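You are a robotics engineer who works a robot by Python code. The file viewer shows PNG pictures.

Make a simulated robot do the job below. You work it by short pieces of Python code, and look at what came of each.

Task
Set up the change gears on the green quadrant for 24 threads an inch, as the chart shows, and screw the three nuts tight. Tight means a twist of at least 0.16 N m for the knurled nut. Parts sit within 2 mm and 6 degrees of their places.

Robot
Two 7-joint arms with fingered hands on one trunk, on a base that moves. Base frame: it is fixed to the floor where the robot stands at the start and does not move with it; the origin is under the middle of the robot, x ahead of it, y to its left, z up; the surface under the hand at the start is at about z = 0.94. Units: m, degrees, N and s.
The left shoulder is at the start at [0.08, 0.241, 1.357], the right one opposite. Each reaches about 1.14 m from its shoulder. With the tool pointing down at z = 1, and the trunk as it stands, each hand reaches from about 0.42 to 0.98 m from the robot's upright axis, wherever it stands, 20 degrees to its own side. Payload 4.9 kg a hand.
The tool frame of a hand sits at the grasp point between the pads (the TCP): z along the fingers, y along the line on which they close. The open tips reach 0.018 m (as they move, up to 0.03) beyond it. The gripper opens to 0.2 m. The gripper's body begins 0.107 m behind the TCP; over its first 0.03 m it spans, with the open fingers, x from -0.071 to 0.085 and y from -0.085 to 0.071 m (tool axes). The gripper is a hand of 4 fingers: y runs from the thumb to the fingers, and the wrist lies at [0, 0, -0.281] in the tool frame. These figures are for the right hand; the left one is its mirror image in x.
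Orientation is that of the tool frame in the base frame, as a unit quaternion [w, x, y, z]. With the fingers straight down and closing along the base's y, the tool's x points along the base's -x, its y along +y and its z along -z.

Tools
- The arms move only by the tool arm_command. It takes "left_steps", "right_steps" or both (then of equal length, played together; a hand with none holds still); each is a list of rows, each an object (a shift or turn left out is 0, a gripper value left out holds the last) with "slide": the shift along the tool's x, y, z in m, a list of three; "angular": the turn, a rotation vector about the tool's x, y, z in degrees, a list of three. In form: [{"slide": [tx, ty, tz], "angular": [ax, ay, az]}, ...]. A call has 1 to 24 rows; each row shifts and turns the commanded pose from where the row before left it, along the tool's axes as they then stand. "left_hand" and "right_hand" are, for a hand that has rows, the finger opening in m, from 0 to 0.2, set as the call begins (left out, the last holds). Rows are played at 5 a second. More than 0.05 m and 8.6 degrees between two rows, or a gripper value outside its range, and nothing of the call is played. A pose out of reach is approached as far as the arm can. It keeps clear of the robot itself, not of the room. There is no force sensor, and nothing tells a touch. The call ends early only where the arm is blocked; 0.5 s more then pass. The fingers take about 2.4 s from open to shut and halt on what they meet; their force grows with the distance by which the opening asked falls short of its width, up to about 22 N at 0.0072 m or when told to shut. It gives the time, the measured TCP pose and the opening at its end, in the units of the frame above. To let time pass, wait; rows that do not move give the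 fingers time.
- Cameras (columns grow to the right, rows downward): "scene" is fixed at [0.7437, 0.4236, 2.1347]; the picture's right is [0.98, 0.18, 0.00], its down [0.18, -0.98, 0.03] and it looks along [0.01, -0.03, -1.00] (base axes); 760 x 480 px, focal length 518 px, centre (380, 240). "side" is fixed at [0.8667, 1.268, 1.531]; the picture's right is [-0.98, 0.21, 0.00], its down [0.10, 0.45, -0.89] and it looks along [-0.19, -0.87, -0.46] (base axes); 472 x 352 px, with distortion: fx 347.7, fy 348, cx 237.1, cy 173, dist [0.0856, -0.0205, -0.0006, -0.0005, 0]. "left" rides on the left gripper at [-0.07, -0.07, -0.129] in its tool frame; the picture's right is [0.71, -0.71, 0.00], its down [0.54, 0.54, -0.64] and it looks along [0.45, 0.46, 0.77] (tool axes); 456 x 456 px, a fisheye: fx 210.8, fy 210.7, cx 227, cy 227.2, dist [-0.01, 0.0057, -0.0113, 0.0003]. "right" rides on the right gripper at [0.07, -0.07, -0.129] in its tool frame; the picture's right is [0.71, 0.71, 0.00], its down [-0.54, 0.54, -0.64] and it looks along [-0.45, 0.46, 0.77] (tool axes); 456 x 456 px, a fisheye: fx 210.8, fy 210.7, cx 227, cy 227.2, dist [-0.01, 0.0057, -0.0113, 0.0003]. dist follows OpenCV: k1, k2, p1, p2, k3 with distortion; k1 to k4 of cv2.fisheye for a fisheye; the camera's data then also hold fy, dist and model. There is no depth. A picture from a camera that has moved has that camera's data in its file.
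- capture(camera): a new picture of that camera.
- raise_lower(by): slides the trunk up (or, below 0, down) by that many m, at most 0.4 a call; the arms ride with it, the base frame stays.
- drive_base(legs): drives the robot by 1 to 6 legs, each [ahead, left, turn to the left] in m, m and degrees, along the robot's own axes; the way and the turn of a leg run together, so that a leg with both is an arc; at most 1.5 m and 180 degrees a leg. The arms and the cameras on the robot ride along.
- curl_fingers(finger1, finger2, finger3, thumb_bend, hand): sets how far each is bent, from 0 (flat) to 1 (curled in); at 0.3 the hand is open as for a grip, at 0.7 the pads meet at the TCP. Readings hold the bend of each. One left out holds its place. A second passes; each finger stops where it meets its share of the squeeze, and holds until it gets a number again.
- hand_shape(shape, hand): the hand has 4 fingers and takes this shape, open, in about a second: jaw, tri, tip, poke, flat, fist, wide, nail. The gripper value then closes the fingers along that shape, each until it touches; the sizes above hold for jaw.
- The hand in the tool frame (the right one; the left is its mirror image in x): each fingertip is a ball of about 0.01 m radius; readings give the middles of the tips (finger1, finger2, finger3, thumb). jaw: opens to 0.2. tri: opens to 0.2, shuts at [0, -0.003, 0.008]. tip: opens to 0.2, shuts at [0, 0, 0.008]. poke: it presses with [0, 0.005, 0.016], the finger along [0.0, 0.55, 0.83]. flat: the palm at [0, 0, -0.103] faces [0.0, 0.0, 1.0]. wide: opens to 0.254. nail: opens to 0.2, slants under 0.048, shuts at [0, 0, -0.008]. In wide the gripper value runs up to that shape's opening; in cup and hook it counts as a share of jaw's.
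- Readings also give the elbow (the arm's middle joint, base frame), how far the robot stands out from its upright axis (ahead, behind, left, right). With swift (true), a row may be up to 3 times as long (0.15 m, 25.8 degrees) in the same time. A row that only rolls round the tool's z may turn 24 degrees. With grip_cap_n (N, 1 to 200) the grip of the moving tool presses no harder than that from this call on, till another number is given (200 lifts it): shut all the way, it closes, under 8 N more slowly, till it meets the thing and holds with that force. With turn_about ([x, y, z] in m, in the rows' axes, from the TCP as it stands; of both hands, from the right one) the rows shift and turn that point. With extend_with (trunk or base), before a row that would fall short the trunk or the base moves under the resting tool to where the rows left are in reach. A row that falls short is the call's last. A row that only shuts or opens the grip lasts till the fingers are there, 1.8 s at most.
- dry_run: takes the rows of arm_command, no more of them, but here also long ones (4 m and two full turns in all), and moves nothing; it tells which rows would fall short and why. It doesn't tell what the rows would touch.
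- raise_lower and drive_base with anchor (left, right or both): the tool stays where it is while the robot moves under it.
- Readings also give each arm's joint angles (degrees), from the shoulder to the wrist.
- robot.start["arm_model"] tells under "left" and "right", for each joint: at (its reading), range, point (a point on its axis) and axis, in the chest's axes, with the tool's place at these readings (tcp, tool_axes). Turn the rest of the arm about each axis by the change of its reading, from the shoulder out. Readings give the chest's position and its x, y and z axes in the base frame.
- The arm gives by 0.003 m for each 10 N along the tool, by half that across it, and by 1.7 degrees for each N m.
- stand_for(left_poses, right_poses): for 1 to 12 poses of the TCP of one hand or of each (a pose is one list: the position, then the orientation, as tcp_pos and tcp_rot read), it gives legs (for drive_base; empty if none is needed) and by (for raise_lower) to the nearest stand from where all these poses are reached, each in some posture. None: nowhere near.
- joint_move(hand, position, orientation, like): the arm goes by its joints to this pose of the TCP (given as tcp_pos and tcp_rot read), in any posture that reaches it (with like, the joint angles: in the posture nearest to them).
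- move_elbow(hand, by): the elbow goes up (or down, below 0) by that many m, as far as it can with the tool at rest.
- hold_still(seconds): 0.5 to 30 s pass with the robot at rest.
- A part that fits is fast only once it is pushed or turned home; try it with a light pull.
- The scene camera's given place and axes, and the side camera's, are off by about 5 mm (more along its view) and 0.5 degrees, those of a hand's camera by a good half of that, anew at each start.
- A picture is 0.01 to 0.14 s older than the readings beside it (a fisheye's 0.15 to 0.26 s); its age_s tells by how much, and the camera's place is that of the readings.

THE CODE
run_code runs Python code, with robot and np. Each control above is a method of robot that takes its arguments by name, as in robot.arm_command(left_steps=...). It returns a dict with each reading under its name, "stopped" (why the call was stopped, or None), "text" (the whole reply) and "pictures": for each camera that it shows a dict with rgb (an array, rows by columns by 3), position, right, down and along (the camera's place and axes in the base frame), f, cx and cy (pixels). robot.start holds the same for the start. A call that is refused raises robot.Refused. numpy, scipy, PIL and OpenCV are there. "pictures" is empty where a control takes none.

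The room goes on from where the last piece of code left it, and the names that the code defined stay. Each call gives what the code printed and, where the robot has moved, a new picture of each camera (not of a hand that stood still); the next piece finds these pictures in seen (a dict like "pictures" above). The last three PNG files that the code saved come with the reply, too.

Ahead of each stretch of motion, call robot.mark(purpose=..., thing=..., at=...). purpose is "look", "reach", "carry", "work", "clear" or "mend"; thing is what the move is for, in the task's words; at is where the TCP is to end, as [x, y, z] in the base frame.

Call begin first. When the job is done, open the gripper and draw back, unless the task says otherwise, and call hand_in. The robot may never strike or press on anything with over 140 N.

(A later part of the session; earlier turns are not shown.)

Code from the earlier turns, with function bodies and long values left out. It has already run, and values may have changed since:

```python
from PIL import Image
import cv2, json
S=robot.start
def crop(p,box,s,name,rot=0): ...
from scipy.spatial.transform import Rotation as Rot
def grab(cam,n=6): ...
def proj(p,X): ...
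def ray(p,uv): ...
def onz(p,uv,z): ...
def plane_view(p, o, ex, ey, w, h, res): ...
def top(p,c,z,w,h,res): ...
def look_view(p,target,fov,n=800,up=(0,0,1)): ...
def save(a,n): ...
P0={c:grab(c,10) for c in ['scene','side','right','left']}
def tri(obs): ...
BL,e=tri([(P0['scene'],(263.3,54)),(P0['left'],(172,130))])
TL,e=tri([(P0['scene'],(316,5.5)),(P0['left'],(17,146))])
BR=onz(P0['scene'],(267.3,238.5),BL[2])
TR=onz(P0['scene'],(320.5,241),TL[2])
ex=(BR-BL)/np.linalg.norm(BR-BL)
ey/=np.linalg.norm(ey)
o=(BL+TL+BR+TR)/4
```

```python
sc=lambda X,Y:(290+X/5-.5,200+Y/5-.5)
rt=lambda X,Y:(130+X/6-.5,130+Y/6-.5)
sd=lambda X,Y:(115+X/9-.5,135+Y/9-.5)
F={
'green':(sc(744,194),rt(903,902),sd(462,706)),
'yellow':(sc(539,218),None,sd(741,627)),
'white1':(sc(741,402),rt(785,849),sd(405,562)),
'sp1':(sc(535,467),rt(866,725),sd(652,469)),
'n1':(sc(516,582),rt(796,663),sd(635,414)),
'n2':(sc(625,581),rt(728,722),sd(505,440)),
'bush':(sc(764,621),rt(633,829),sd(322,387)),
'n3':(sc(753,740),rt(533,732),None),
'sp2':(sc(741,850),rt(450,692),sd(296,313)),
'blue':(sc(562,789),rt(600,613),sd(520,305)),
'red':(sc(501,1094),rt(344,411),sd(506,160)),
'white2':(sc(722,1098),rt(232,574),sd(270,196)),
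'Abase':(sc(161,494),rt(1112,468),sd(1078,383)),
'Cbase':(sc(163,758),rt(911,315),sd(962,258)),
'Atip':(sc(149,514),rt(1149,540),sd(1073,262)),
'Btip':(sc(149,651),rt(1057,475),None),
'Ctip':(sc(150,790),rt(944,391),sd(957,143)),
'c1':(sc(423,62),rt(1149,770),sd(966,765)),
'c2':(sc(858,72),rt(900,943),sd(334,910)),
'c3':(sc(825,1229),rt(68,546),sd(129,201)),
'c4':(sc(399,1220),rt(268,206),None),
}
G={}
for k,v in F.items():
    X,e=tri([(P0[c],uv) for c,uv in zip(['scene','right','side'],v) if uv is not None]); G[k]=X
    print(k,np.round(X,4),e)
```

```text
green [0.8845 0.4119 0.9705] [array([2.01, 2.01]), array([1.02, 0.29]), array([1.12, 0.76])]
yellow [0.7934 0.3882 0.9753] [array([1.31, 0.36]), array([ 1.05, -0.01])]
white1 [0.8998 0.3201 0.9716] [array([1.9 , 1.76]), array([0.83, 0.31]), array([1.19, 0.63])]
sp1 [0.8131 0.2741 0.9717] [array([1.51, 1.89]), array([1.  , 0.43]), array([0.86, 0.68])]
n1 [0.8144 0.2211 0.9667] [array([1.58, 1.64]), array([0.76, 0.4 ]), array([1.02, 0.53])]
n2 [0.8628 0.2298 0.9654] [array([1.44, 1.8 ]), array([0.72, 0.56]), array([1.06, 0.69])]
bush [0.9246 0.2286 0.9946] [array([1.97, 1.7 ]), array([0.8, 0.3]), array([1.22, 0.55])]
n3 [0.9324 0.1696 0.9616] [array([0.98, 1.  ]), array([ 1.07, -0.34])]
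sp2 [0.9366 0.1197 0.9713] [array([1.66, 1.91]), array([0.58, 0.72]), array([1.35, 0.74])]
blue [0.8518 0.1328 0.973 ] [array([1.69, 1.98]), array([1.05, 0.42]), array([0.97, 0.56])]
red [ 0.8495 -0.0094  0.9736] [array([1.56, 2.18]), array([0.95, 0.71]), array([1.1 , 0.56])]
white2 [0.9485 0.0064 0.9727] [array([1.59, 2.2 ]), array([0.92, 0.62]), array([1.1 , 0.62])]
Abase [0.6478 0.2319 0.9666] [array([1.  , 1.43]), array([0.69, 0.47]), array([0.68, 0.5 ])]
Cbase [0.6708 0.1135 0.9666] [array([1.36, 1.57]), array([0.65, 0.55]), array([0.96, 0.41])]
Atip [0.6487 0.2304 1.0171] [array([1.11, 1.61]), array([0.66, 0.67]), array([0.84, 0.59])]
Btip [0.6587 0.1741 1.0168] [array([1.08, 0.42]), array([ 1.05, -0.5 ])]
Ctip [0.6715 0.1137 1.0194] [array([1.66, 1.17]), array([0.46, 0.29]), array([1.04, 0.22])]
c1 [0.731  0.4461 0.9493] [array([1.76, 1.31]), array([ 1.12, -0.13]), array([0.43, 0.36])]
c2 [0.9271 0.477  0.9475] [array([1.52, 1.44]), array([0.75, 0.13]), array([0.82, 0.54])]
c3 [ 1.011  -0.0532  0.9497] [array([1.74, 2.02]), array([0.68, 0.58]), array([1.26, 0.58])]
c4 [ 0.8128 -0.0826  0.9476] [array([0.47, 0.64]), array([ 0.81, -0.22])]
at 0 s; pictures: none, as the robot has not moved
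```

```python
print('caster',onz(P0['side'],(453,270),0))
print('pole',tri([(P0['side'],(452,320)),(P0['left'],(15,255))]))
print('table edge',[np.round(onz(P0['scene'],uv,0.94),3) for uv in [(262,5),(265,240),(266,470),(568,10),(568,180)]])
save(plane_view(P0['left'],[0.2,0.7,0],[0,-1,0],[-1,0,0],3,3,0.004),'a.png')
crop(P0['left'],(0,0,456,456),2.5,'b.png')
q=[0,0,1,0]
poses=[list(G[k][:2])+[0.975]+q for k in ['green','yellow','bush','sp2','red','Abase','Cbase']]
print(robot.stand_for(right_poses=poses)['text'])
```

```text
caster [-0.77833864 -0.08688875  0.        ]
pole (array([0.56802251, 1.04665693, 1.20436091]), [array([ 6.63, -0.34]), array([-1.05, -2.98])])
table edge [array([0.392, 0.865, 0.94 ]), array([0.49, 0.34, 0.94]), array([ 0.586, -0.189,  0.94 ]), array([1.078, 0.979, 0.94 ]), array([1.151, 0.601, 0.94 ])]
legs: [[0.225, 0.3, 0.0]]
by: 0.0
at 0 s; pictures: scene, side, a.png, b.png
```

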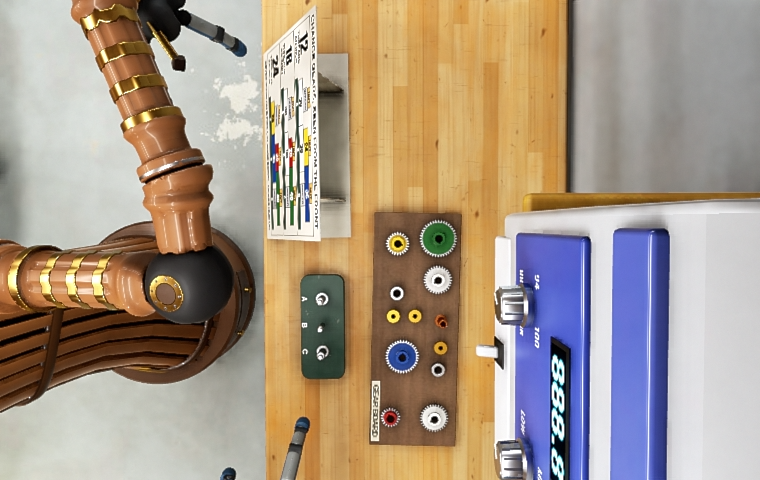

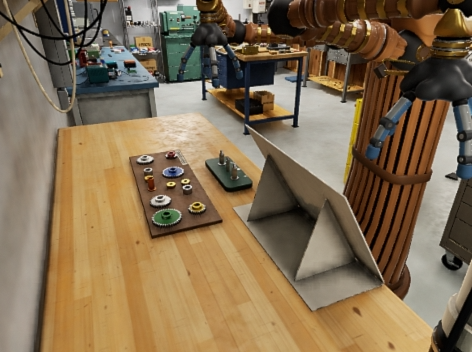

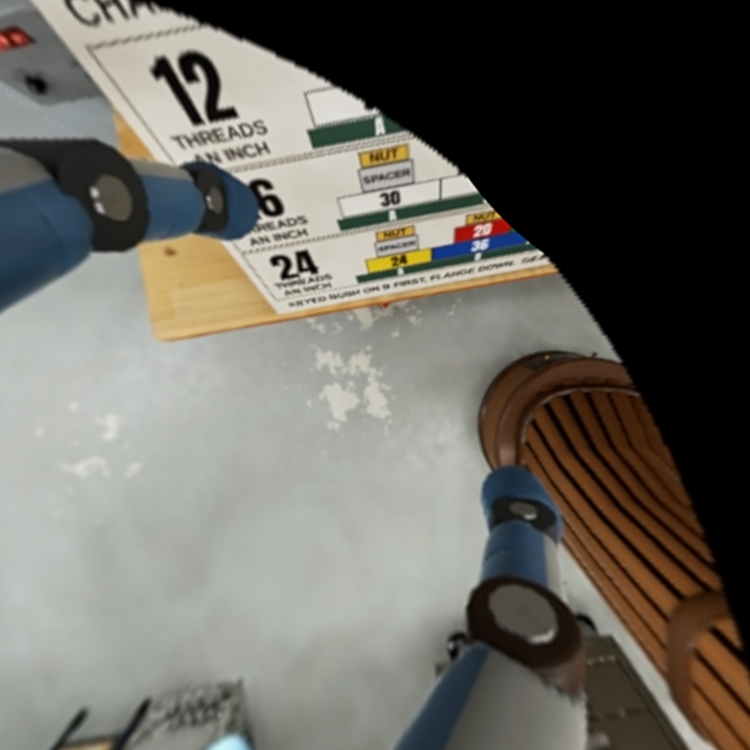

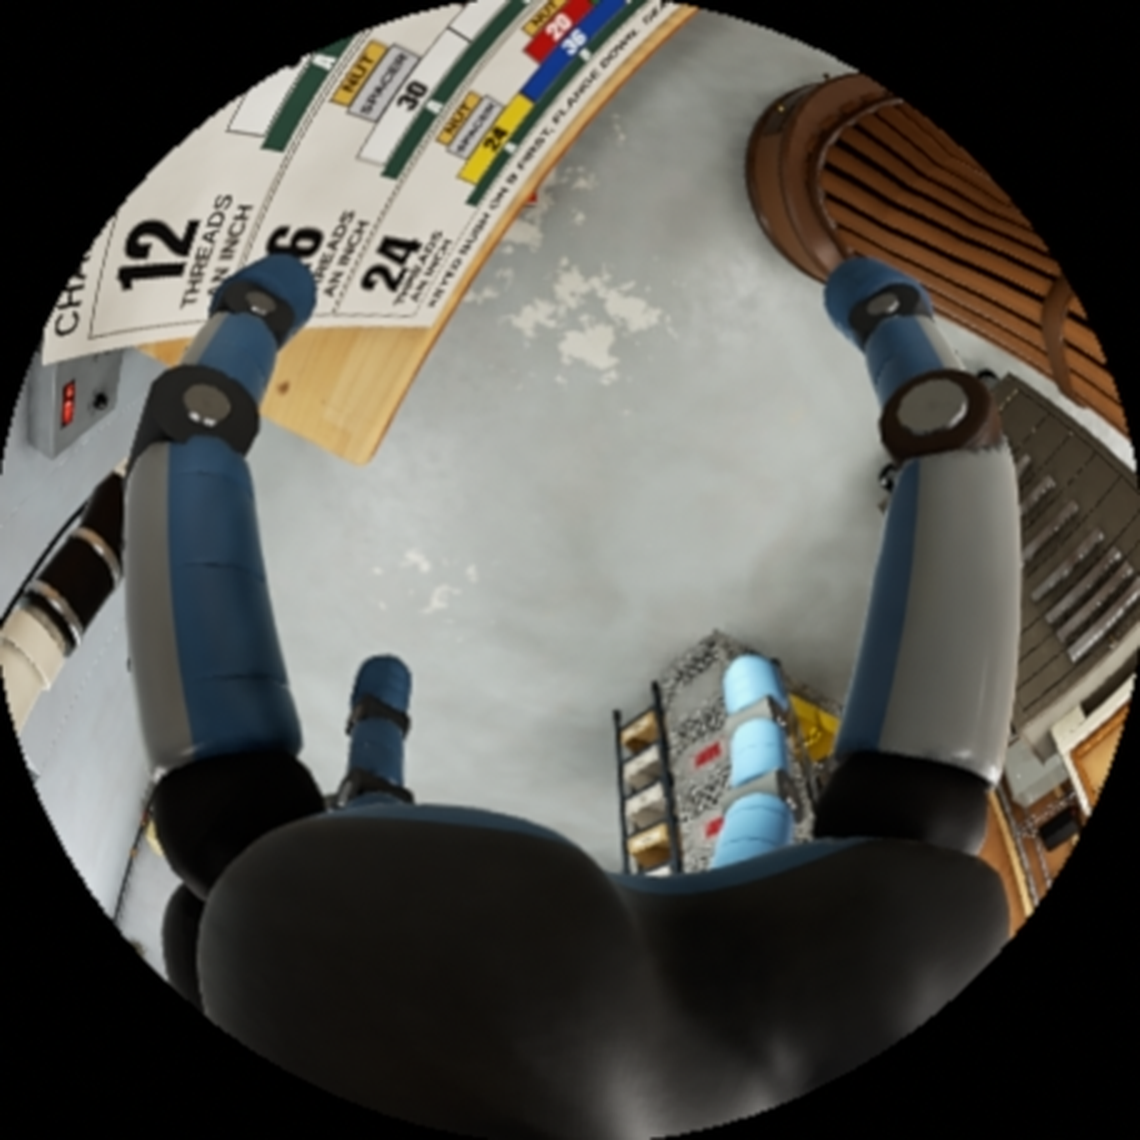

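```python
from scipy.optimize import least_squares
AM=S['arm_model']
def fk(q,side='right'):
    m=AM[side]; R=np.eye(3); t=np.zeros(3); pts=[]
    for i in range(7):
        a=np.array(m['axis'][i]); a=a/np.linalg.norm(a); p=np.array(m['point'][i])
        pts.append(R@p+t)
        Ri=Rot.from_rotvec(a*np.radians(q[i]-m['at'][i])).as_matrix()
        t=R@(p-Ri@p)+t; R=R@Ri
    return R@np.array(m['tcp'])+t, R@np.array(m['tool_axes']).T, np.array(pts)
def Rdown(yaw): return Rot.from_euler('z',yaw,degrees=True).as_matrix()@np.diag([-1.,1,-1])
def ik(pos,R,base,ez,q0,side='right'):
    Rb=Rot.from_euler('z',base[2],degrees=True).as_matrix(); tb=np.array([base[0]+.005,base[1],base[3]])
    def f(q):
        p,Rr,pts=fk(q,side)
        return np.r_[(Rb@p+tb-pos)*100,Rot.from_matrix((Rb@Rr).T@R).as_rotvec()*30,(pts[3][2]+tb[2]-ez)*3]
    rg=np.array(AM[side]['range'])
    r=least_squares(f,np.clip(q0,rg[:,0]+.1,rg[:,1]-.1),bounds=(rg[:,0],rg[:,1]))
    return r.x,np.abs(r.fun[:6]).max(),fk(r.x,side)[2]@Rb.T+tb
def segd(a,b,c):
    t=np.clip((c-a)@(b-a)/((b-a)@(b-a)),0,1); return np.linalg.norm(a+t*(b-a)-c)
for base in [(0.13,0.25,10,1.357),(0.13,0.25,10,1.45)]:
  print(base)
  for k in ['green','yellow','bush','sp2','red','Abase','Cbase']:
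    q,e,pts=ik(np.r_[G[k][:2],0.975],Rdown(0),base,base[3]-0.02,AM['right']['at'])
    print(k,np.round(q),round(e,3),np.round(pts[3],2),round(segd(pts[3],pts[5],TR),3))
```

```text
(0.13, 0.25, 10, 1.357)
green [  12.   88. -102.   70.   93.  -78.  -22.] 0.0 [0.7  0.05 1.34] 0.209
yellow [  19.   88. -101.   91.   88.  -79.   -8.] 0.0 [ 0.7  -0.01  1.34] 0.151
bush [  31.   88. -101.   80.   90.  -79.  -31.] 0.0 [ 0.68 -0.1   1.34] 0.316
sp2 [  41.   88. -101.   83.   90.  -79.  -38.] 0.0 [ 0.65 -0.17  1.34] 0.39
red [  61.   88. -102.  101.   86.  -79.  -39.] 0.0 [ 0.56 -0.3   1.34] 0.437
Abase [  41.   89. -104.  127.   80.  -80.    6.] 0.0 [ 0.65 -0.17  1.34] 0.15
Cbase [  58.   89. -105.  130.   80.  -80.   -8.] 0.0 [ 0.58 -0.28  1.34] 0.266
(0.13, 0.25, 10, 1.45)
green [   6.   90. -119.   65.  103.  -64.  -24.] 0.0 [0.69 0.09 1.43] 0.215
yellow [  15.   89. -115.   87.   91.  -65.   -8.] 0.0 [0.7  0.02 1.43] 0.154
bush [  26.   90. -117.   75.   97.  -64.  -32.] 0.0 [ 0.69 -0.06  1.43] 0.317
sp2 [  36.   90. -116.   78.   96.  -64.  -40.] 0.0 [ 0.67 -0.14  1.43] 0.39
red [  57.   90. -115.   97.   86.  -65.  -39.] 0.0 [ 0.58 -0.28  1.43] 0.437
Abase [  37.   90. -118.  122.   74.  -67.    9.] 0.0 [ 0.67 -0.14  1.43] 0.15
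Cbase [  53.   90. -119.  125.   73.  -67.   -5.] 0.0 [ 0.6  -0.26  1.43] 0.266
at 0 s; pictures: none, as the robot has not moved
```

```python
print(S['right_tcp_rot'],S['right_tcp_pos'])
ST=dict(S); LOG=[]; VIEWS=[]
def qR(q): return Rot.from_quat([q[1],q[2],q[3],q[0]]).as_matrix()
def pose(): return np.array(ST['right_tcp_pos'],float), qR(ST['right_tcp_rot'])
def yaw_of(R): return np.degrees(np.arctan2(-R[1,0],-R[0,0]))
def upd(r,show=True):
    for k,v in r.items():
        if k!='pictures': ST[k]=v
    LOG.append({k:v for k,v in r.items() if k not in('pictures',)})
    if show: status()
    return r
def status():
    p,R=pose()
    print('t',ST['time'],'stop',ST['stopped'],'tcp',np.round(p,4),'yaw %.2f'%yaw_of(R),'zaxis',np.round(R[:2,2],4),'w',ST['right_width'],'q',ST['right_joint angles'])
    print('   tips',ST['right_fingertips'],'elbow',ST['right_elbow'])
def rows_from(p0,R0,poses):
    rows=[];p,R=p0,R0
    for pn,Rn in poses:
        rows.append({'slide':[float(x) for x in R.T@(pn-p)],'angular':[float(x) for x in np.degrees(Rot.from_matrix(R.T@Rn).as_rotvec())]})
        p,R=pn,Rn
    return rows
def path(p0,y0,wps,y1,vmax=0.035,amax=7.5,nmin=3,blend=0.03,yawspan=(0,1)):
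    # polyline with rounded corners, eased speed
    pts=[np.array(p0,float)]+[np.array(w,float) for w in wps]
    dense=[pts[0]]
    for i in range(1,len(pts)-1):
        a,b,c=pts[i-1],pts[i],pts[i+1]
        la,lc=np.linalg.norm(b-a),np.linalg.norm(c-b)
        s=b-(b-a)/la*min(blend,la*.5); e=b+(c-b)/lc*min(blend,lc*.5)
        for t in np.linspace(0,1,12): dense.append((1-t)**2*s+2*t*(1-t)*b+t*t*e)
    dense.append(pts[-1]); dense=np.array(dense)
    L=np.r_[0,np.cumsum(np.linalg.norm(np.diff(dense,axis=0),axis=1)+1e-9)]
    for n in range(nmin,80):
        w=np.minimum(1,np.minimum(np.arange(n)+.7,n-np.arange(n)-.4)/2.5); s=np.cumsum(w)/w.sum()
        u=np.clip((s-yawspan[0])/(yawspan[1]-yawspan[0]),0,1)
        if np.diff(np.r_[0,s]).max()*L[-1]<=vmax and np.abs(np.diff(np.r_[0,u])*(y1-y0)).max()<=amax: break
    return [(np.array([np.interp(si*L[-1],L,dense[:,k]) for k in range(3)]),y0+(y1-y0)*ui) for si,ui in zip(s,u)]
CMD={'p':np.array(S['right_tcp_pos'],float),'R':Rdown(0),'yaw':0.0}
def play(poses,hand=None,cap=None,show=True,extra=0):
    rows=rows_from(CMD['p'],CMD['R'],poses)+[{'slide':[0,0,0]}]*extra
    r=None
    for i in range(0,len(rows),24):
        kw={}
        if hand is not None and i==0: kw['right_hand']=hand
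        if cap is not None and i==0: kw['grip_cap_n']=cap
        r=robot.arm_command(right_steps=rows[i:i+24],**kw); upd(r,False)
        if r['stopped']: print('STOPPED',r['text']); break
    CMD['p'],CMD['R']=poses[-1][0].copy(),poses[-1][1].copy()
    if show:
        status(); print('   meas-cmd mm',np.round((pose()[0]-CMD['p'])*1000,2),'rot',np.round(np.degrees(Rot.from_matrix(pose()[1]@CMD['R'].T).as_rotvec()),2))
    return r
def go(wps,yaw=None,hand=None,cap=None,extra=0,show=True,**kw):
    if np.ndim(wps[0])==0: wps=[wps]
    yaw=CMD['yaw'] if yaw is None else yaw
    pp=path(CMD['p'],CMD['yaw'],wps,yaw,**kw)
    r=play([(p,Rdown(y)) for p,y in pp],hand,cap,show,extra); CMD['yaw']=yaw
    return r
def snap(name,n=6):
    p=grab('right',n); p['name']=name; p['tcp']=pose()[0]; p['R']=pose()[1]; p['tips']=np.array(ST['right_fingertips']); VIEWS.append(p); return p
P0['right'].update(name='start',tcp=pose()[0],R=pose()[1],tips=np.array(S['right_fingertips'])); VIEWS.append(P0['right'])
robot.mark(purpose='reach',thing='keyed bush',at=[0.925,0.229,1.0])
r=go([0.705,-0.07,1.10],yaw=0,hand=0.05)
v=snap('way1')
save(look_view(v,[0.66,0.17,0.99],0.2,1000),'a.png')
```

```text
[0.0, 0.001, 1.0, 0.0] [0.6757, -0.0553, 1.2501]
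t 2.6 stop None tcp [ 0.7027 -0.0705  1.0999] yaw -0.11 zaxis [-0.002  0.   ] w 0.0556 q [30.1, 88.6, -85.6, 95.6, 88.8, -94.4, -24.6]
   tips [[0.0337, 0.0001, 0.0072], [-0.0005, 0.0321, 0.0064], [-0.0334, 0.0005, 0.0064], [0.0006, -0.0378, 0.0071]] elbow [0.4896, -0.4297, 1.3529]
   meas-cmd mm [-2.3 -0.5 -0.1] rot [ 0.    0.11 -0.11]
at 3 s; pictures: scene, right, side, a.png
```

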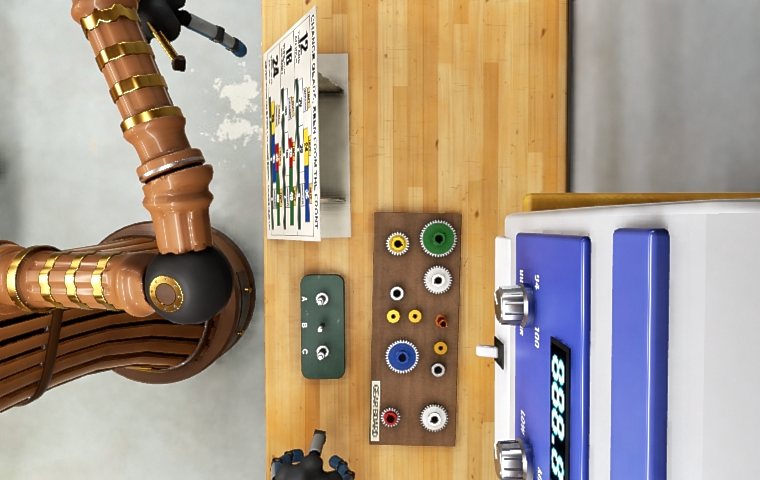

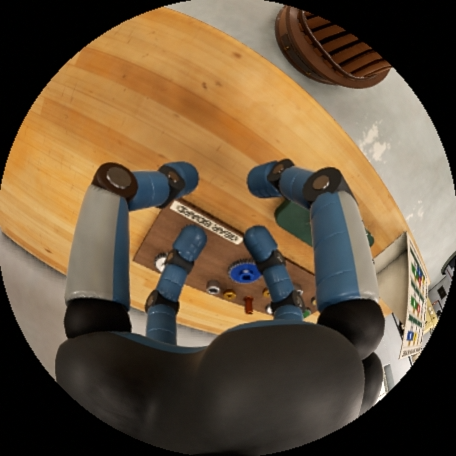

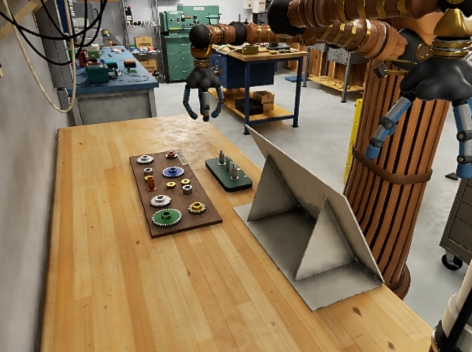

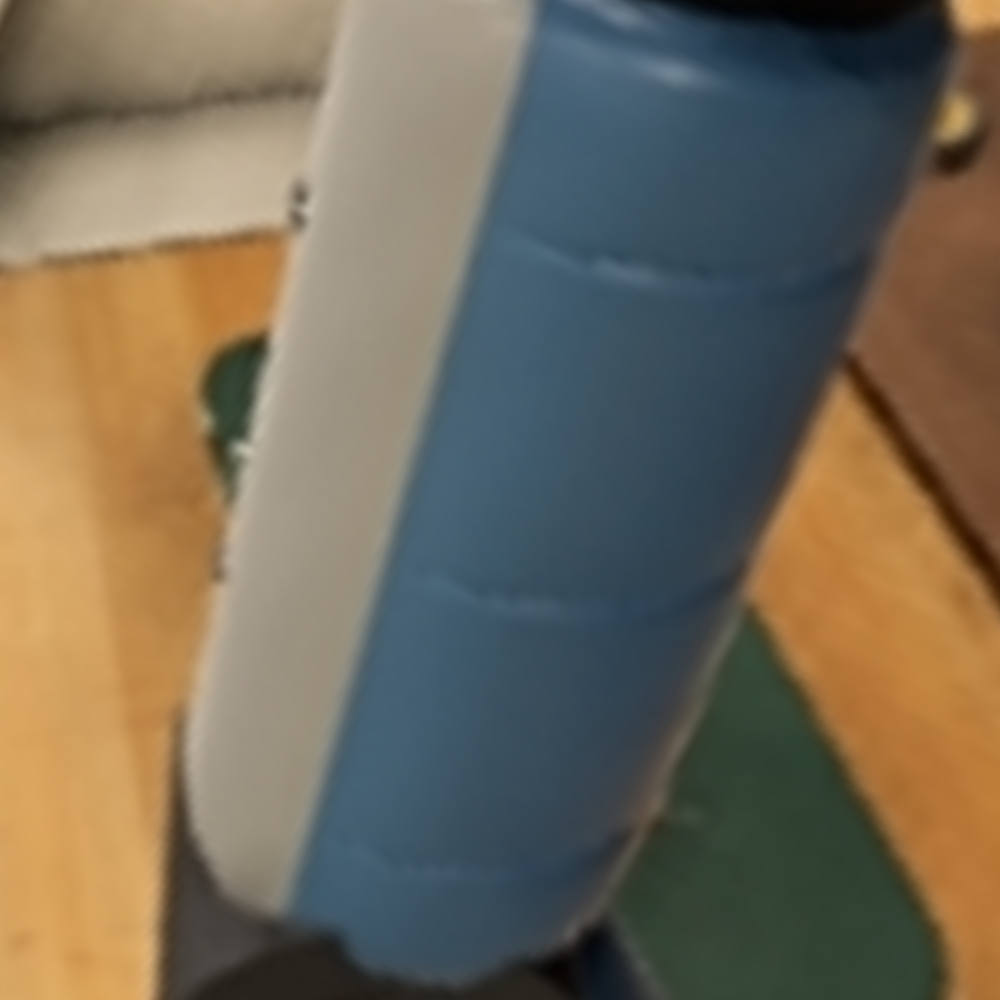

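```python
r=upd(robot.drive_base(legs=[[0.15,0.24,10]]))
print(r['text'])
v=snap('way2')
crop(v,(100,100,356,356),4.5,'a.png')
```

```text
t 5.1 stop None tcp [0.8324 0.3088 1.1003] yaw 10.44 zaxis [-0.0016 -0.0042] w 0.05 q [30.0, 88.6, -85.7, 95.4, 88.8, -94.5, -24.7]
   tips [[0.0335, 0.0002, 0.0078], [0.0004, 0.0345, 0.008], [-0.0345, -0.0004, 0.0081], [0.0001, -0.035, 0.0077]] elbow [0.6845, -0.0817, 1.3527]
time: 5.1
left_tcp_pos: [0.3407, 0.9804, 1.2357]
left_tcp_rot: [-0.002, -0.091, 0.996, -0.002]
left_width: 0.1996
left_shape: jaw
left_bend: [0.3, 0.3, 0.3, 0.3]
left_fingertips: [[-0.1095, -0.0001, 0.0081], [0.0001, 0.1102, 0.0075], [0.11, 0.0004, 0.0075], [-0.0007, -0.1102, 0.0084]]
left_joint angles: [3.1, 103.1, 77.8, 115.6, -107.0, -95.2, -30.8]
left_elbow: [0.5775, 0.6424, 1.4717]
right_tcp_pos: [0.8324, 0.3088, 1.1003]
right_tcp_rot: [-0.001, -0.091, 0.996, -0.002]
right_width: 0.05
right_shape: jaw
right_bend: [0.6, 0.6, 0.6, 0.6]
right_fingertips: [[0.0335, 0.0002, 0.0078], [0.0004, 0.0345, 0.008], [-0.0345, -0.0004, 0.0081], [0.0001, -0.035, 0.0077]]
right_joint angles: [30.0, 88.6, -85.7, 95.4, 88.8, -94.5, -24.7]
right_elbow: [0.6845, -0.0817, 1.3527]
trunk travel left (down, up): [-0.379, 0.461]
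robot x, y, heading: [0.1267, 0.2506, 10.1]
stands out: [0.789, 0.3, 0.8, 0.503]
chest position: [0.1341, 0.254, 1.361]
chest axes: [[0.9834, 0.1811, -0.0054], [-0.1811, 0.9835, -0.0019], [0.005, 0.0028, 1.0]]
at 5 s; pictures: scene, right, left, side, a.png
```

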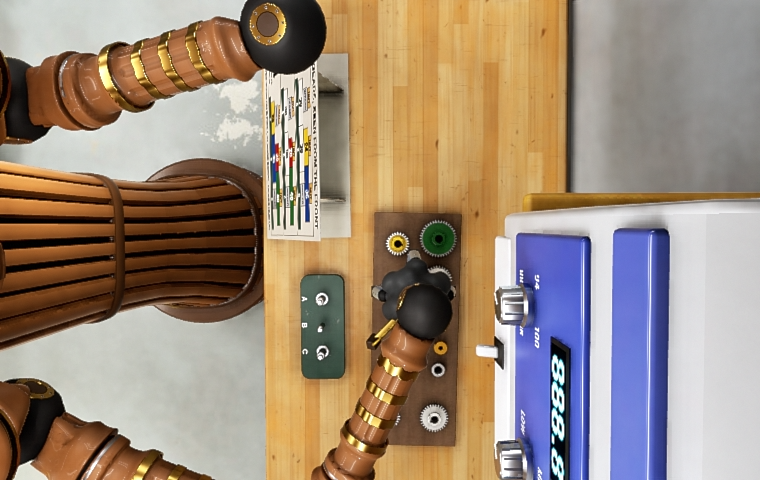

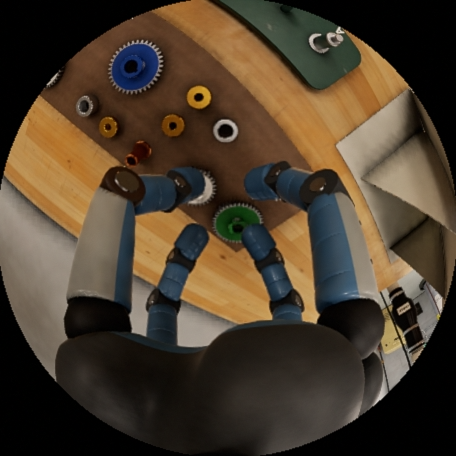

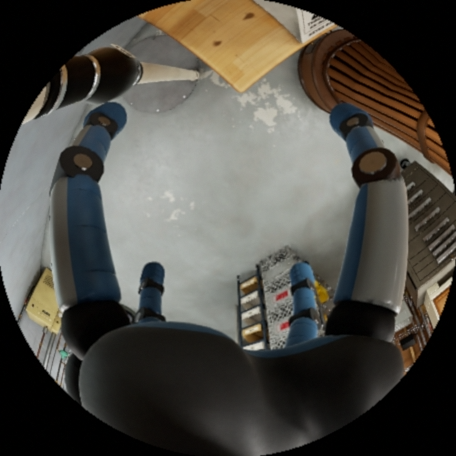

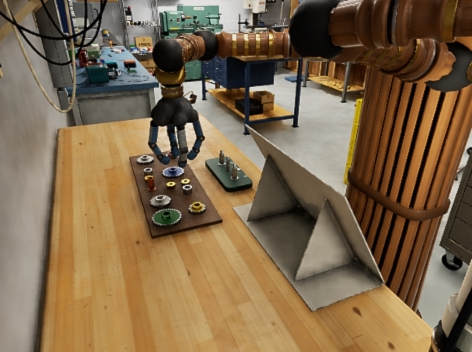

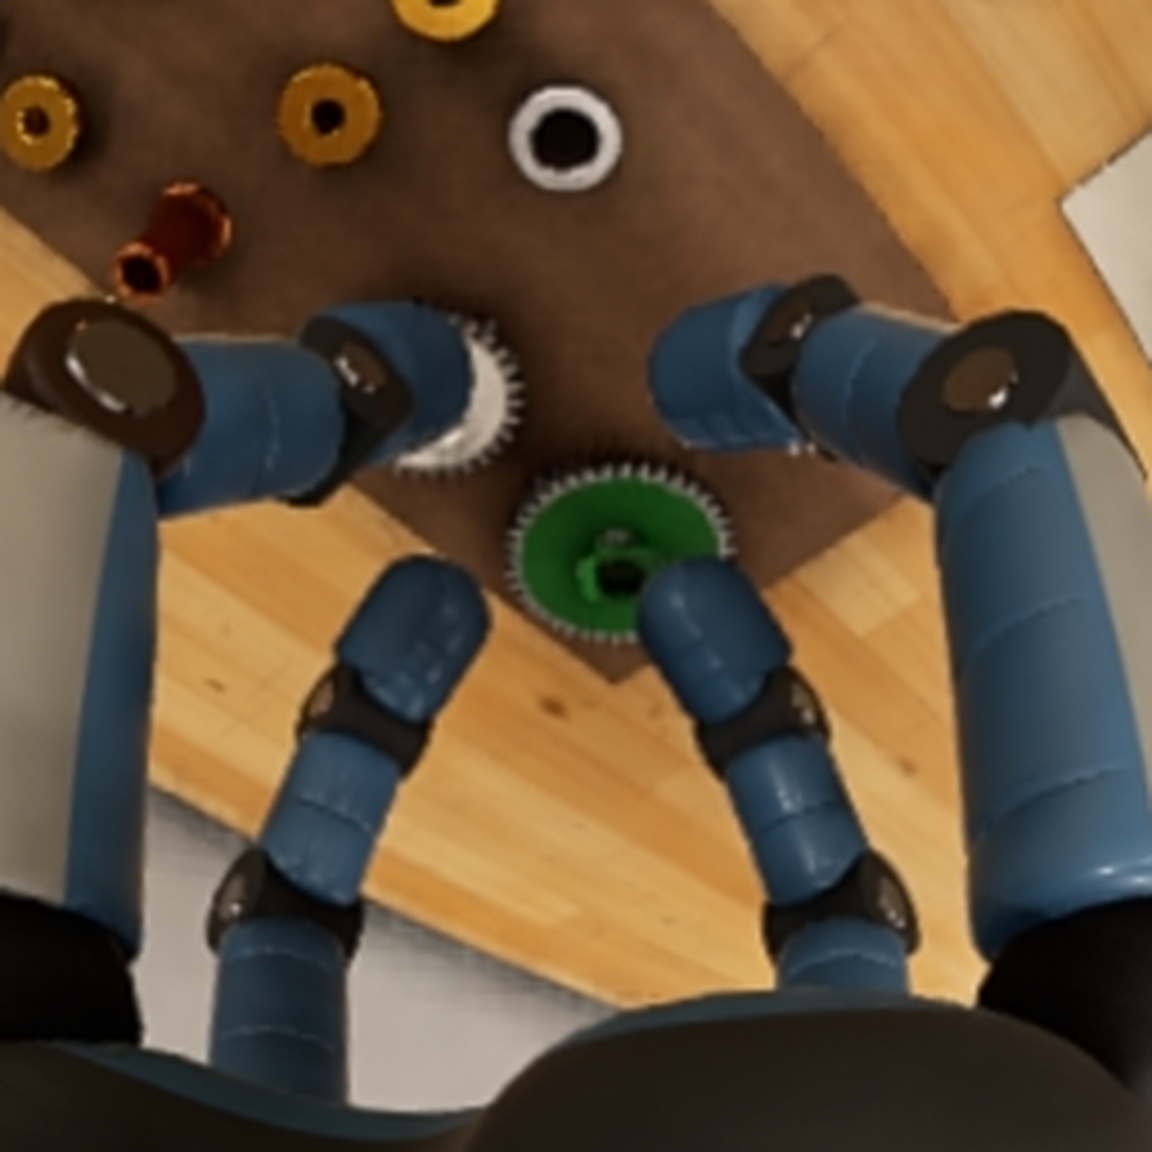

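```python
CMD.update(p=pose()[0].copy(),R=pose()[1].copy(),yaw=yaw_of(pose()[1]))
def tile(ims,nc):
    h=max(i.shape[0] for i in ims); w=max(i.shape[1] for i in ims); nr=-(-len(ims)//nc)
    o=np.zeros((h*nr,w*nc,3),np.uint8)
    for k,i in enumerate(ims): o[k//nc*h:k//nc*h+i.shape[0],k%nc*w:k%nc*w+i.shape[1]]=i
    return o
def gam(a,g=0.6): return (255*(a/255.)**g).astype(np.uint8)
v=grab('right',12); v.update({k:VIEWS[-1][k] for k in('name','tcp','R','tips')}); VIEWS[-1]=v
save(gam(tile([look_view(v,[0.648,0.232,0.99],0.08,600),look_view(v,[0.9246,0.2286,0.972],0.08,600),top(v,G['blue'],0.972,0.09,0.09,0.00015),top(v,G['sp1'],0.972,0.06,0.06,0.0001)],2)),'a.png')
s=P0['scene']
save(gam(tile([top(s,G[k],0.972,0.1,0.1,0.0002) for k in['yellow','blue','red','green','sp1','bush']],3)),'b.png')
```

```text
at 5 s; pictures: a.png, b.png
```

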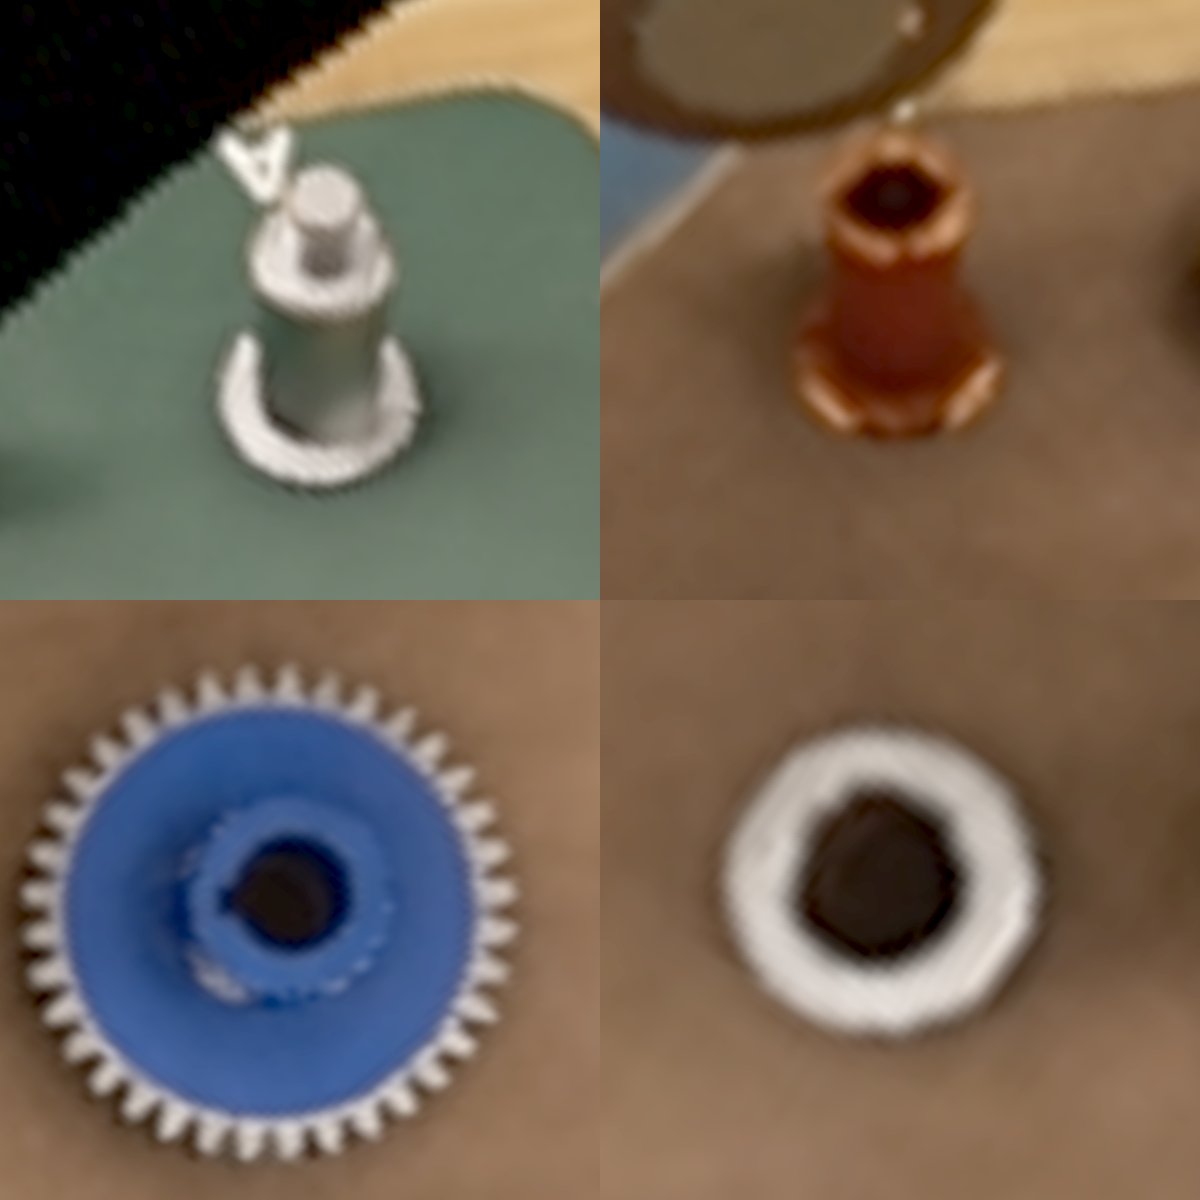

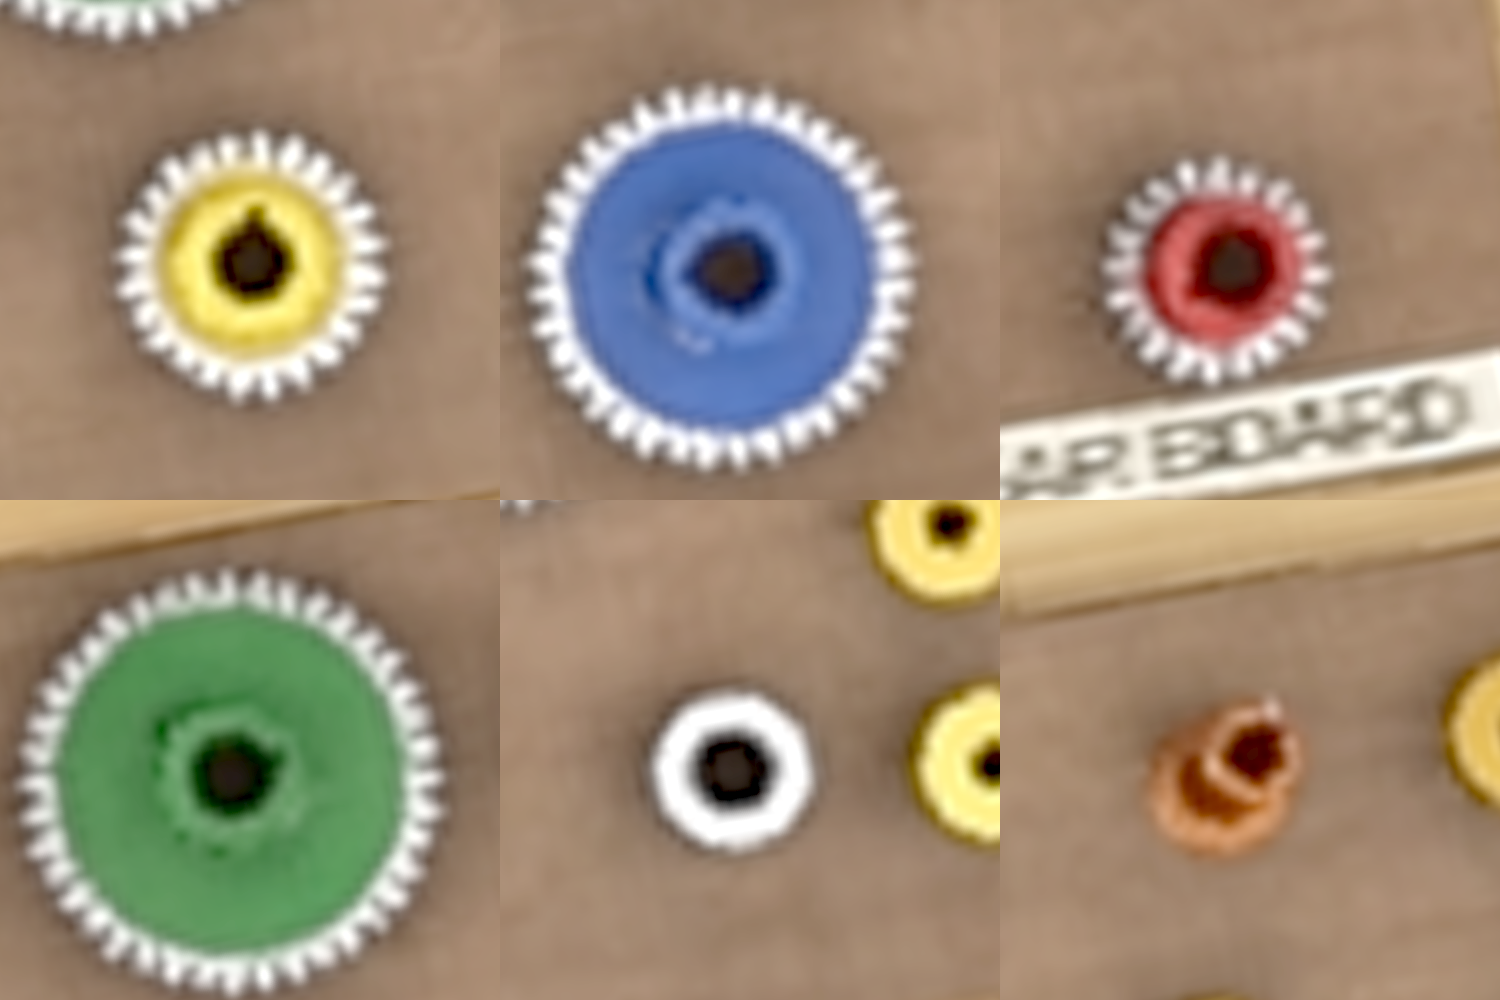

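```python
robot.mark(purpose='reach',thing='keyed bush',at=[0.925,0.229,0.99])
r=go([0.9246,0.2286,1.035],yaw=120,hand=0.042,amax=8.3)
v=snap('hover_bush',10)
crop(v,(130,90,330,290),5.5,'a.png')
```

```text
t 9.4 stop None tcp [0.9258 0.2266 1.0359] yaw 119.90 zaxis [-0.002  -0.0035] w 0.042 q [33.8, 86.2, -90.3, 83.2, 86.0, -89.1, -150.1]
   tips [[0.031, 0.0004, 0.0077], [-0.0004, 0.03, 0.0081], [-0.0295, 0.0002, 0.008], [0.0003, -0.031, 0.008]] elbow [0.6751, -0.1104, 1.33]
   meas-cmd mm [ 1.2 -2.   0.9] rot [-0.2   0.11 -0.1 ]
at 9 s; pictures: scene, right, side, a.png
```

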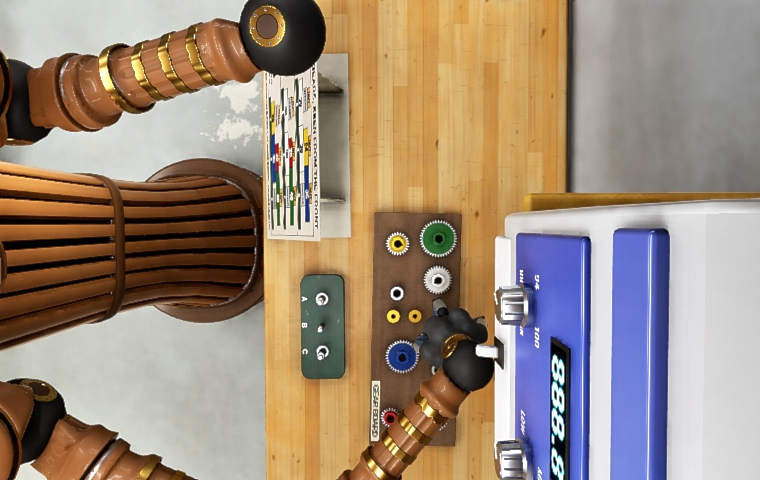

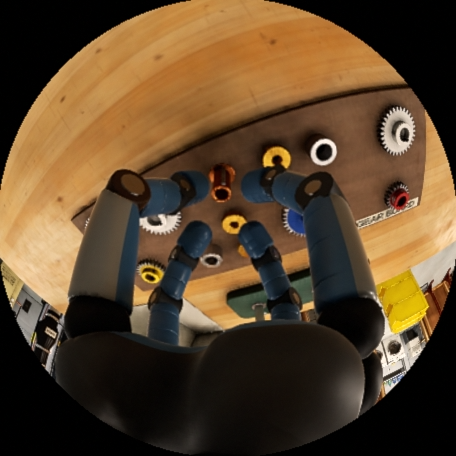

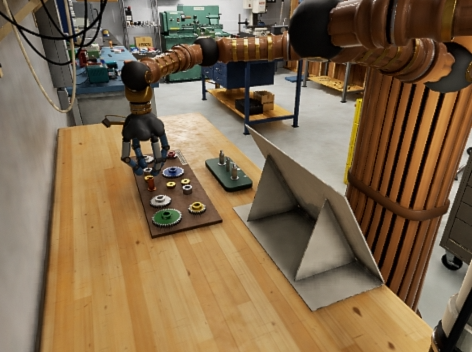

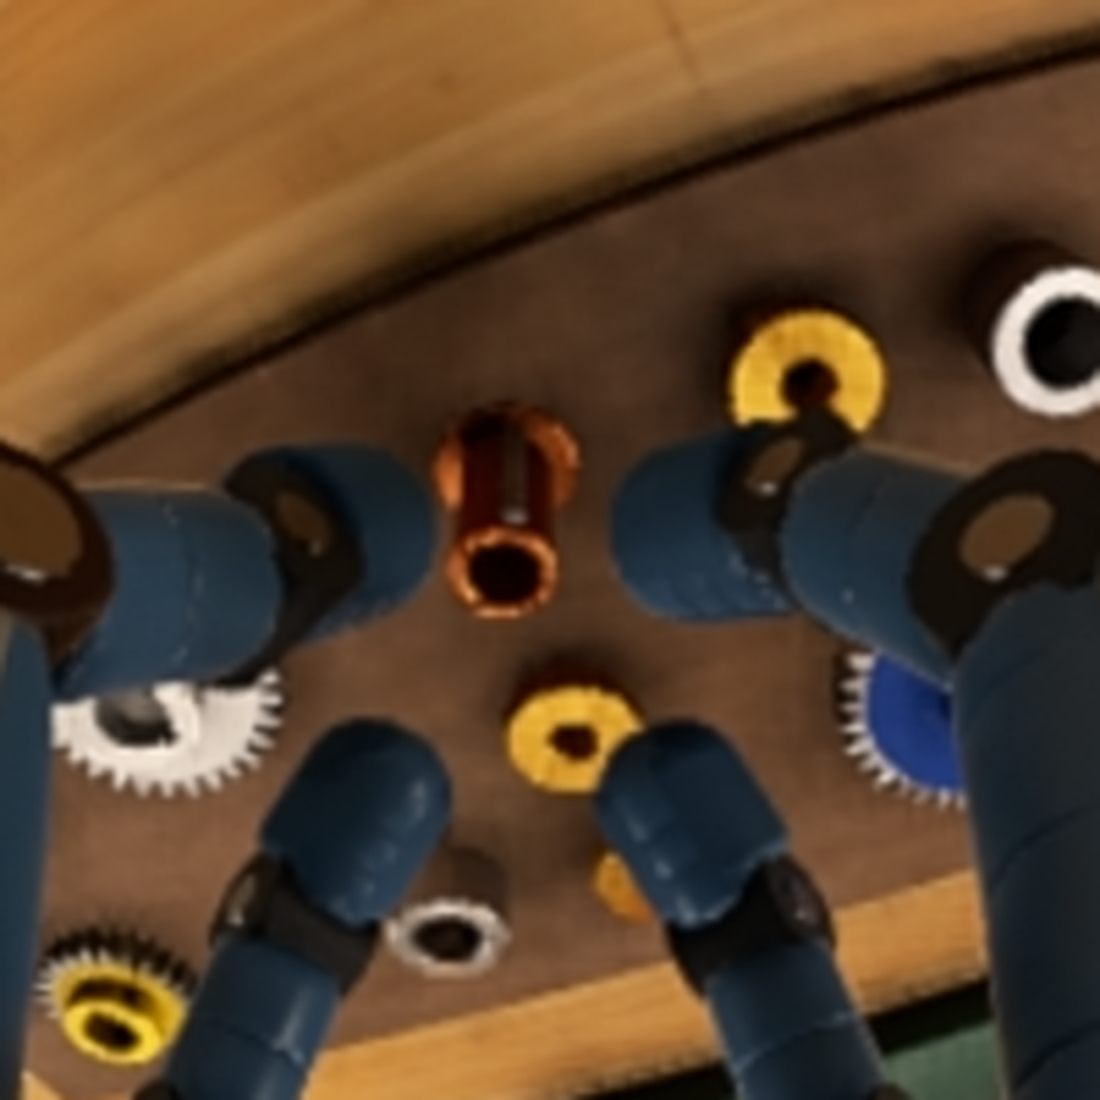

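```python
from scipy.ndimage import map_coordinates, gaussian_filter1d
def samp(p,uv,ch):
    a=p.get('avg',p['rgb']).astype(float)@np.array(ch,float)
    return map_coordinates(a,[uv[...,1],uv[...,0]],order=3,mode='nearest')
LUM=(.3,.5,.2)
def circ_edges(p,c,r,ch=LUM,sign=-1,search=0.003,arcs=None,n=72,it=3,minfrac=0.35,fixr=False):
    # sign -1: bright inside. returns centre, radius, inlier pixels
    c=np.array(c,float); th=np.linspace(0,2*np.pi,n,endpoint=False)
    if arcs is not None:
        m=np.zeros(n,bool)
        for a,b in arcs: m|=((np.degrees(th)-a)%360)<=(b-a)
        th=th[m]
    D=np.stack([np.cos(th),np.sin(th),0*th],-1)
    for k in range(it):
        s=search if k==0 else max(search/2**k,0.0012)
        t=np.linspace(-s,s,61); X=c+D[:,None]*(r+t)[None,:,None]
        I=samp(p,proj(p,X),ch); g=sign*np.gradient(gaussian_filter1d(I,1.5,axis=1,mode='nearest'),axis=1)
        j=g.argmax(1); gm=g.max(1); ok=(j>1)&(j<59)&(gm>minfrac*np.percentile(gm,80))
        E=c+D*(r+t[j])[:,None]
        if ok.sum()<5: return None
        f=lambda x:(np.linalg.norm(E[ok,:2]-x[:2],axis=1)-(r if fixr else x[2]))*1000
        o=least_squares(f,np.r_[c[:2],r],loss='cauchy',f_scale=0.25,x_scale=1e-3)
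        c[:2]=o.x[:2]; r=r if fixr else o.x[2]
    inl=np.abs(o.fun)<0.6
    return dict(c=c,r=r,uv=proj(p,E[ok][inl]),rms=np.std(o.fun[inl]),n=int(inl.sum()))
def show_fit(p,res,w=0.05,n=250,label=''):
    c=res['c']; im=gam(top(p,c,c[2],w,w,w/n),0.7).copy()
    for X in onz(p,res['uv'],c[2]):
        cv2.circle(im,(int(round(n/2-.5-(X[1]-c[1])/w*n)),int(round(n/2-.5-(X[0]-c[0])/w*n))),1,(255,0,0),-1)
    cv2.putText(im,label,(3,14),cv2.FONT_HERSHEY_SIMPLEX,.45,(0,255,255),1)
    return im
YB=(.6,.6,-.6)
CIR={ # name: centre, radius, channel, sign
'n1':([*G['n1'][:2],0.962],0.015,YB,-1),'n2':([*G['n2'][:2],0.962],0.015,YB,-1),'n3':([0.932,0.171,0.962],0.015,YB,-1),
'sp1':([*G['sp1'][:2],0.972],0.015,LUM,-1),'sp2':([*G['sp2'][:2],0.972],0.015,LUM,-1),
'blue':([*G['blue'][:2],0.958],0.031,(1,0,-1),1),'green':([*G['green'][:2],0.958],0.035,(1,-1,0),1),
'w1':([*G['white1'][:2],0.972],0.008,LUM,1),'w2':([*G['white2'][:2],0.972],0.008,LUM,1),
'Ab':([*G['Abase'][:2],0.966],0.0135,LUM,-1),'Cb':([*G['Cbase'][:2],0.966],0.0135,LUM,-1),
}
P0['scene']['name']='scene';P0['side']['name']='side'
VN={v['name']:v for v in VIEWS+[P0['scene'],P0['side']]}
want={'scene':list(CIR),'start':['n1','n2','n3','sp1','sp2','blue','w1','w2','Ab','Cb'],'way1':['blue','n3','sp2'],'way2':['n1','n2','n3','sp1','sp2','blue','green','Ab'],'hover_bush':['n2','n3','sp1','sp2','w2']}
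OBS={};ims=[]
for vn,L in want.items():
    for k in L:
        c,r,ch,sg=CIR[k]; res=circ_edges(VN[vn],c,r,ch,sg,search=0.005,it=4)
        if res is None: print('fail',vn,k); continue
        OBS[vn,k]=res; ims.append(show_fit(VN[vn],res,max(0.05,r*2.6),180,vn+' '+k)); print(vn,k,np.round(res['c']*1000,1),round(res['r']*1000,1),res['n'],round(res['rms'],2))
save(tile(ims,8),'a.png')
```

```text
scene n1 [810.8 223.4 962. ] 14.7 70 0.22
scene n2 [859.1 232.6 962. ] 14.4 71 0.2
scene n3 [930.  171.2 962. ] 14.5 70 0.23
scene sp1 [808.8 277.5 972. ] 15.0 70 0.24
scene sp2 [931.9 123.1 972. ] 14.9 68 0.32
scene blue [847.4 135.1 958. ] 31.9 53 0.27
scene green [880.  415.7 958. ] 35.4 71 0.22
scene w1 [895.2 322.9 972. ] 8.2 59 0.25
scene w2 [944.8  10.  972. ] 8.4 60 0.29
scene Ab [644.6 233.9 966. ] 13.9 65 0.16
scene Cb [667.1 116.2 966. ] 13.4 50 0.23
start n1 [818.  222.1 962. ] 14.8 32 0.29
start n2 [864.4 229.6 962. ] 13.9 44 0.27
start n3 [937.1 170.1 962. ] 15.4 26 0.23
start sp1 [813.9 273.4 972. ] 14.8 43 0.26
start sp2 [936.5 117.5 972. ] 15.1 30 0.27
start blue [855.6 134.6 958. ] 32.9 65 0.22
start w1 [902.4 318.4 972. ] 7.6 41 0.23
start w2 [950.2   3.6 972. ] 8.0 57 0.29
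start Ab [648.9 230.2 966. ] 14.1 34 0.31
start Cb [671.1 112.8 966. ] 14.0 40 0.3
way1 blue [857.9 137.2 958. ] 32.8 55 0.23
way1 n3 [939.  171.5 962. ] 14.7 30 0.27
way1 sp2 [938.5 117.8 972. ] 15.2 42 0.27
way2 n1 [816.9 222.7 962. ] 14.6 72 0.19
way2 n2 [865.5 231.3 962. ] 14.8 68 0.27
way2 n3 [937.4 168.6 962. ] 15.3 64 0.18
way2 sp1 [815.  276.2 972. ] 14.8 71 0.25
way2 sp2 [937.4 120.1 972. ] 15.2 53 0.3
way2 blue [853.9 132.5 958. ] 32.8 72 0.12
way2 green [889.1 417.  958. ] 36.8 56 0.24
way2 Ab [650.4 234.6 966. ] 13.6 48 0.18
hover_bush n2 [858.6 235.7 962. ] 15.1 54 0.28
hover_bush n3 [931.  172.5 962. ] 14.6 51 0.22
hover_bush sp1 [811.3 281.5 972. ] 14.4 35 0.28
hover_bush sp2 [934.6 123.5 972. ] 14.7 72 0.19
hover_bush w2 [946.2   9.4 972. ] 8.9 64 0.18
at 9 s; pictures: a.png
```

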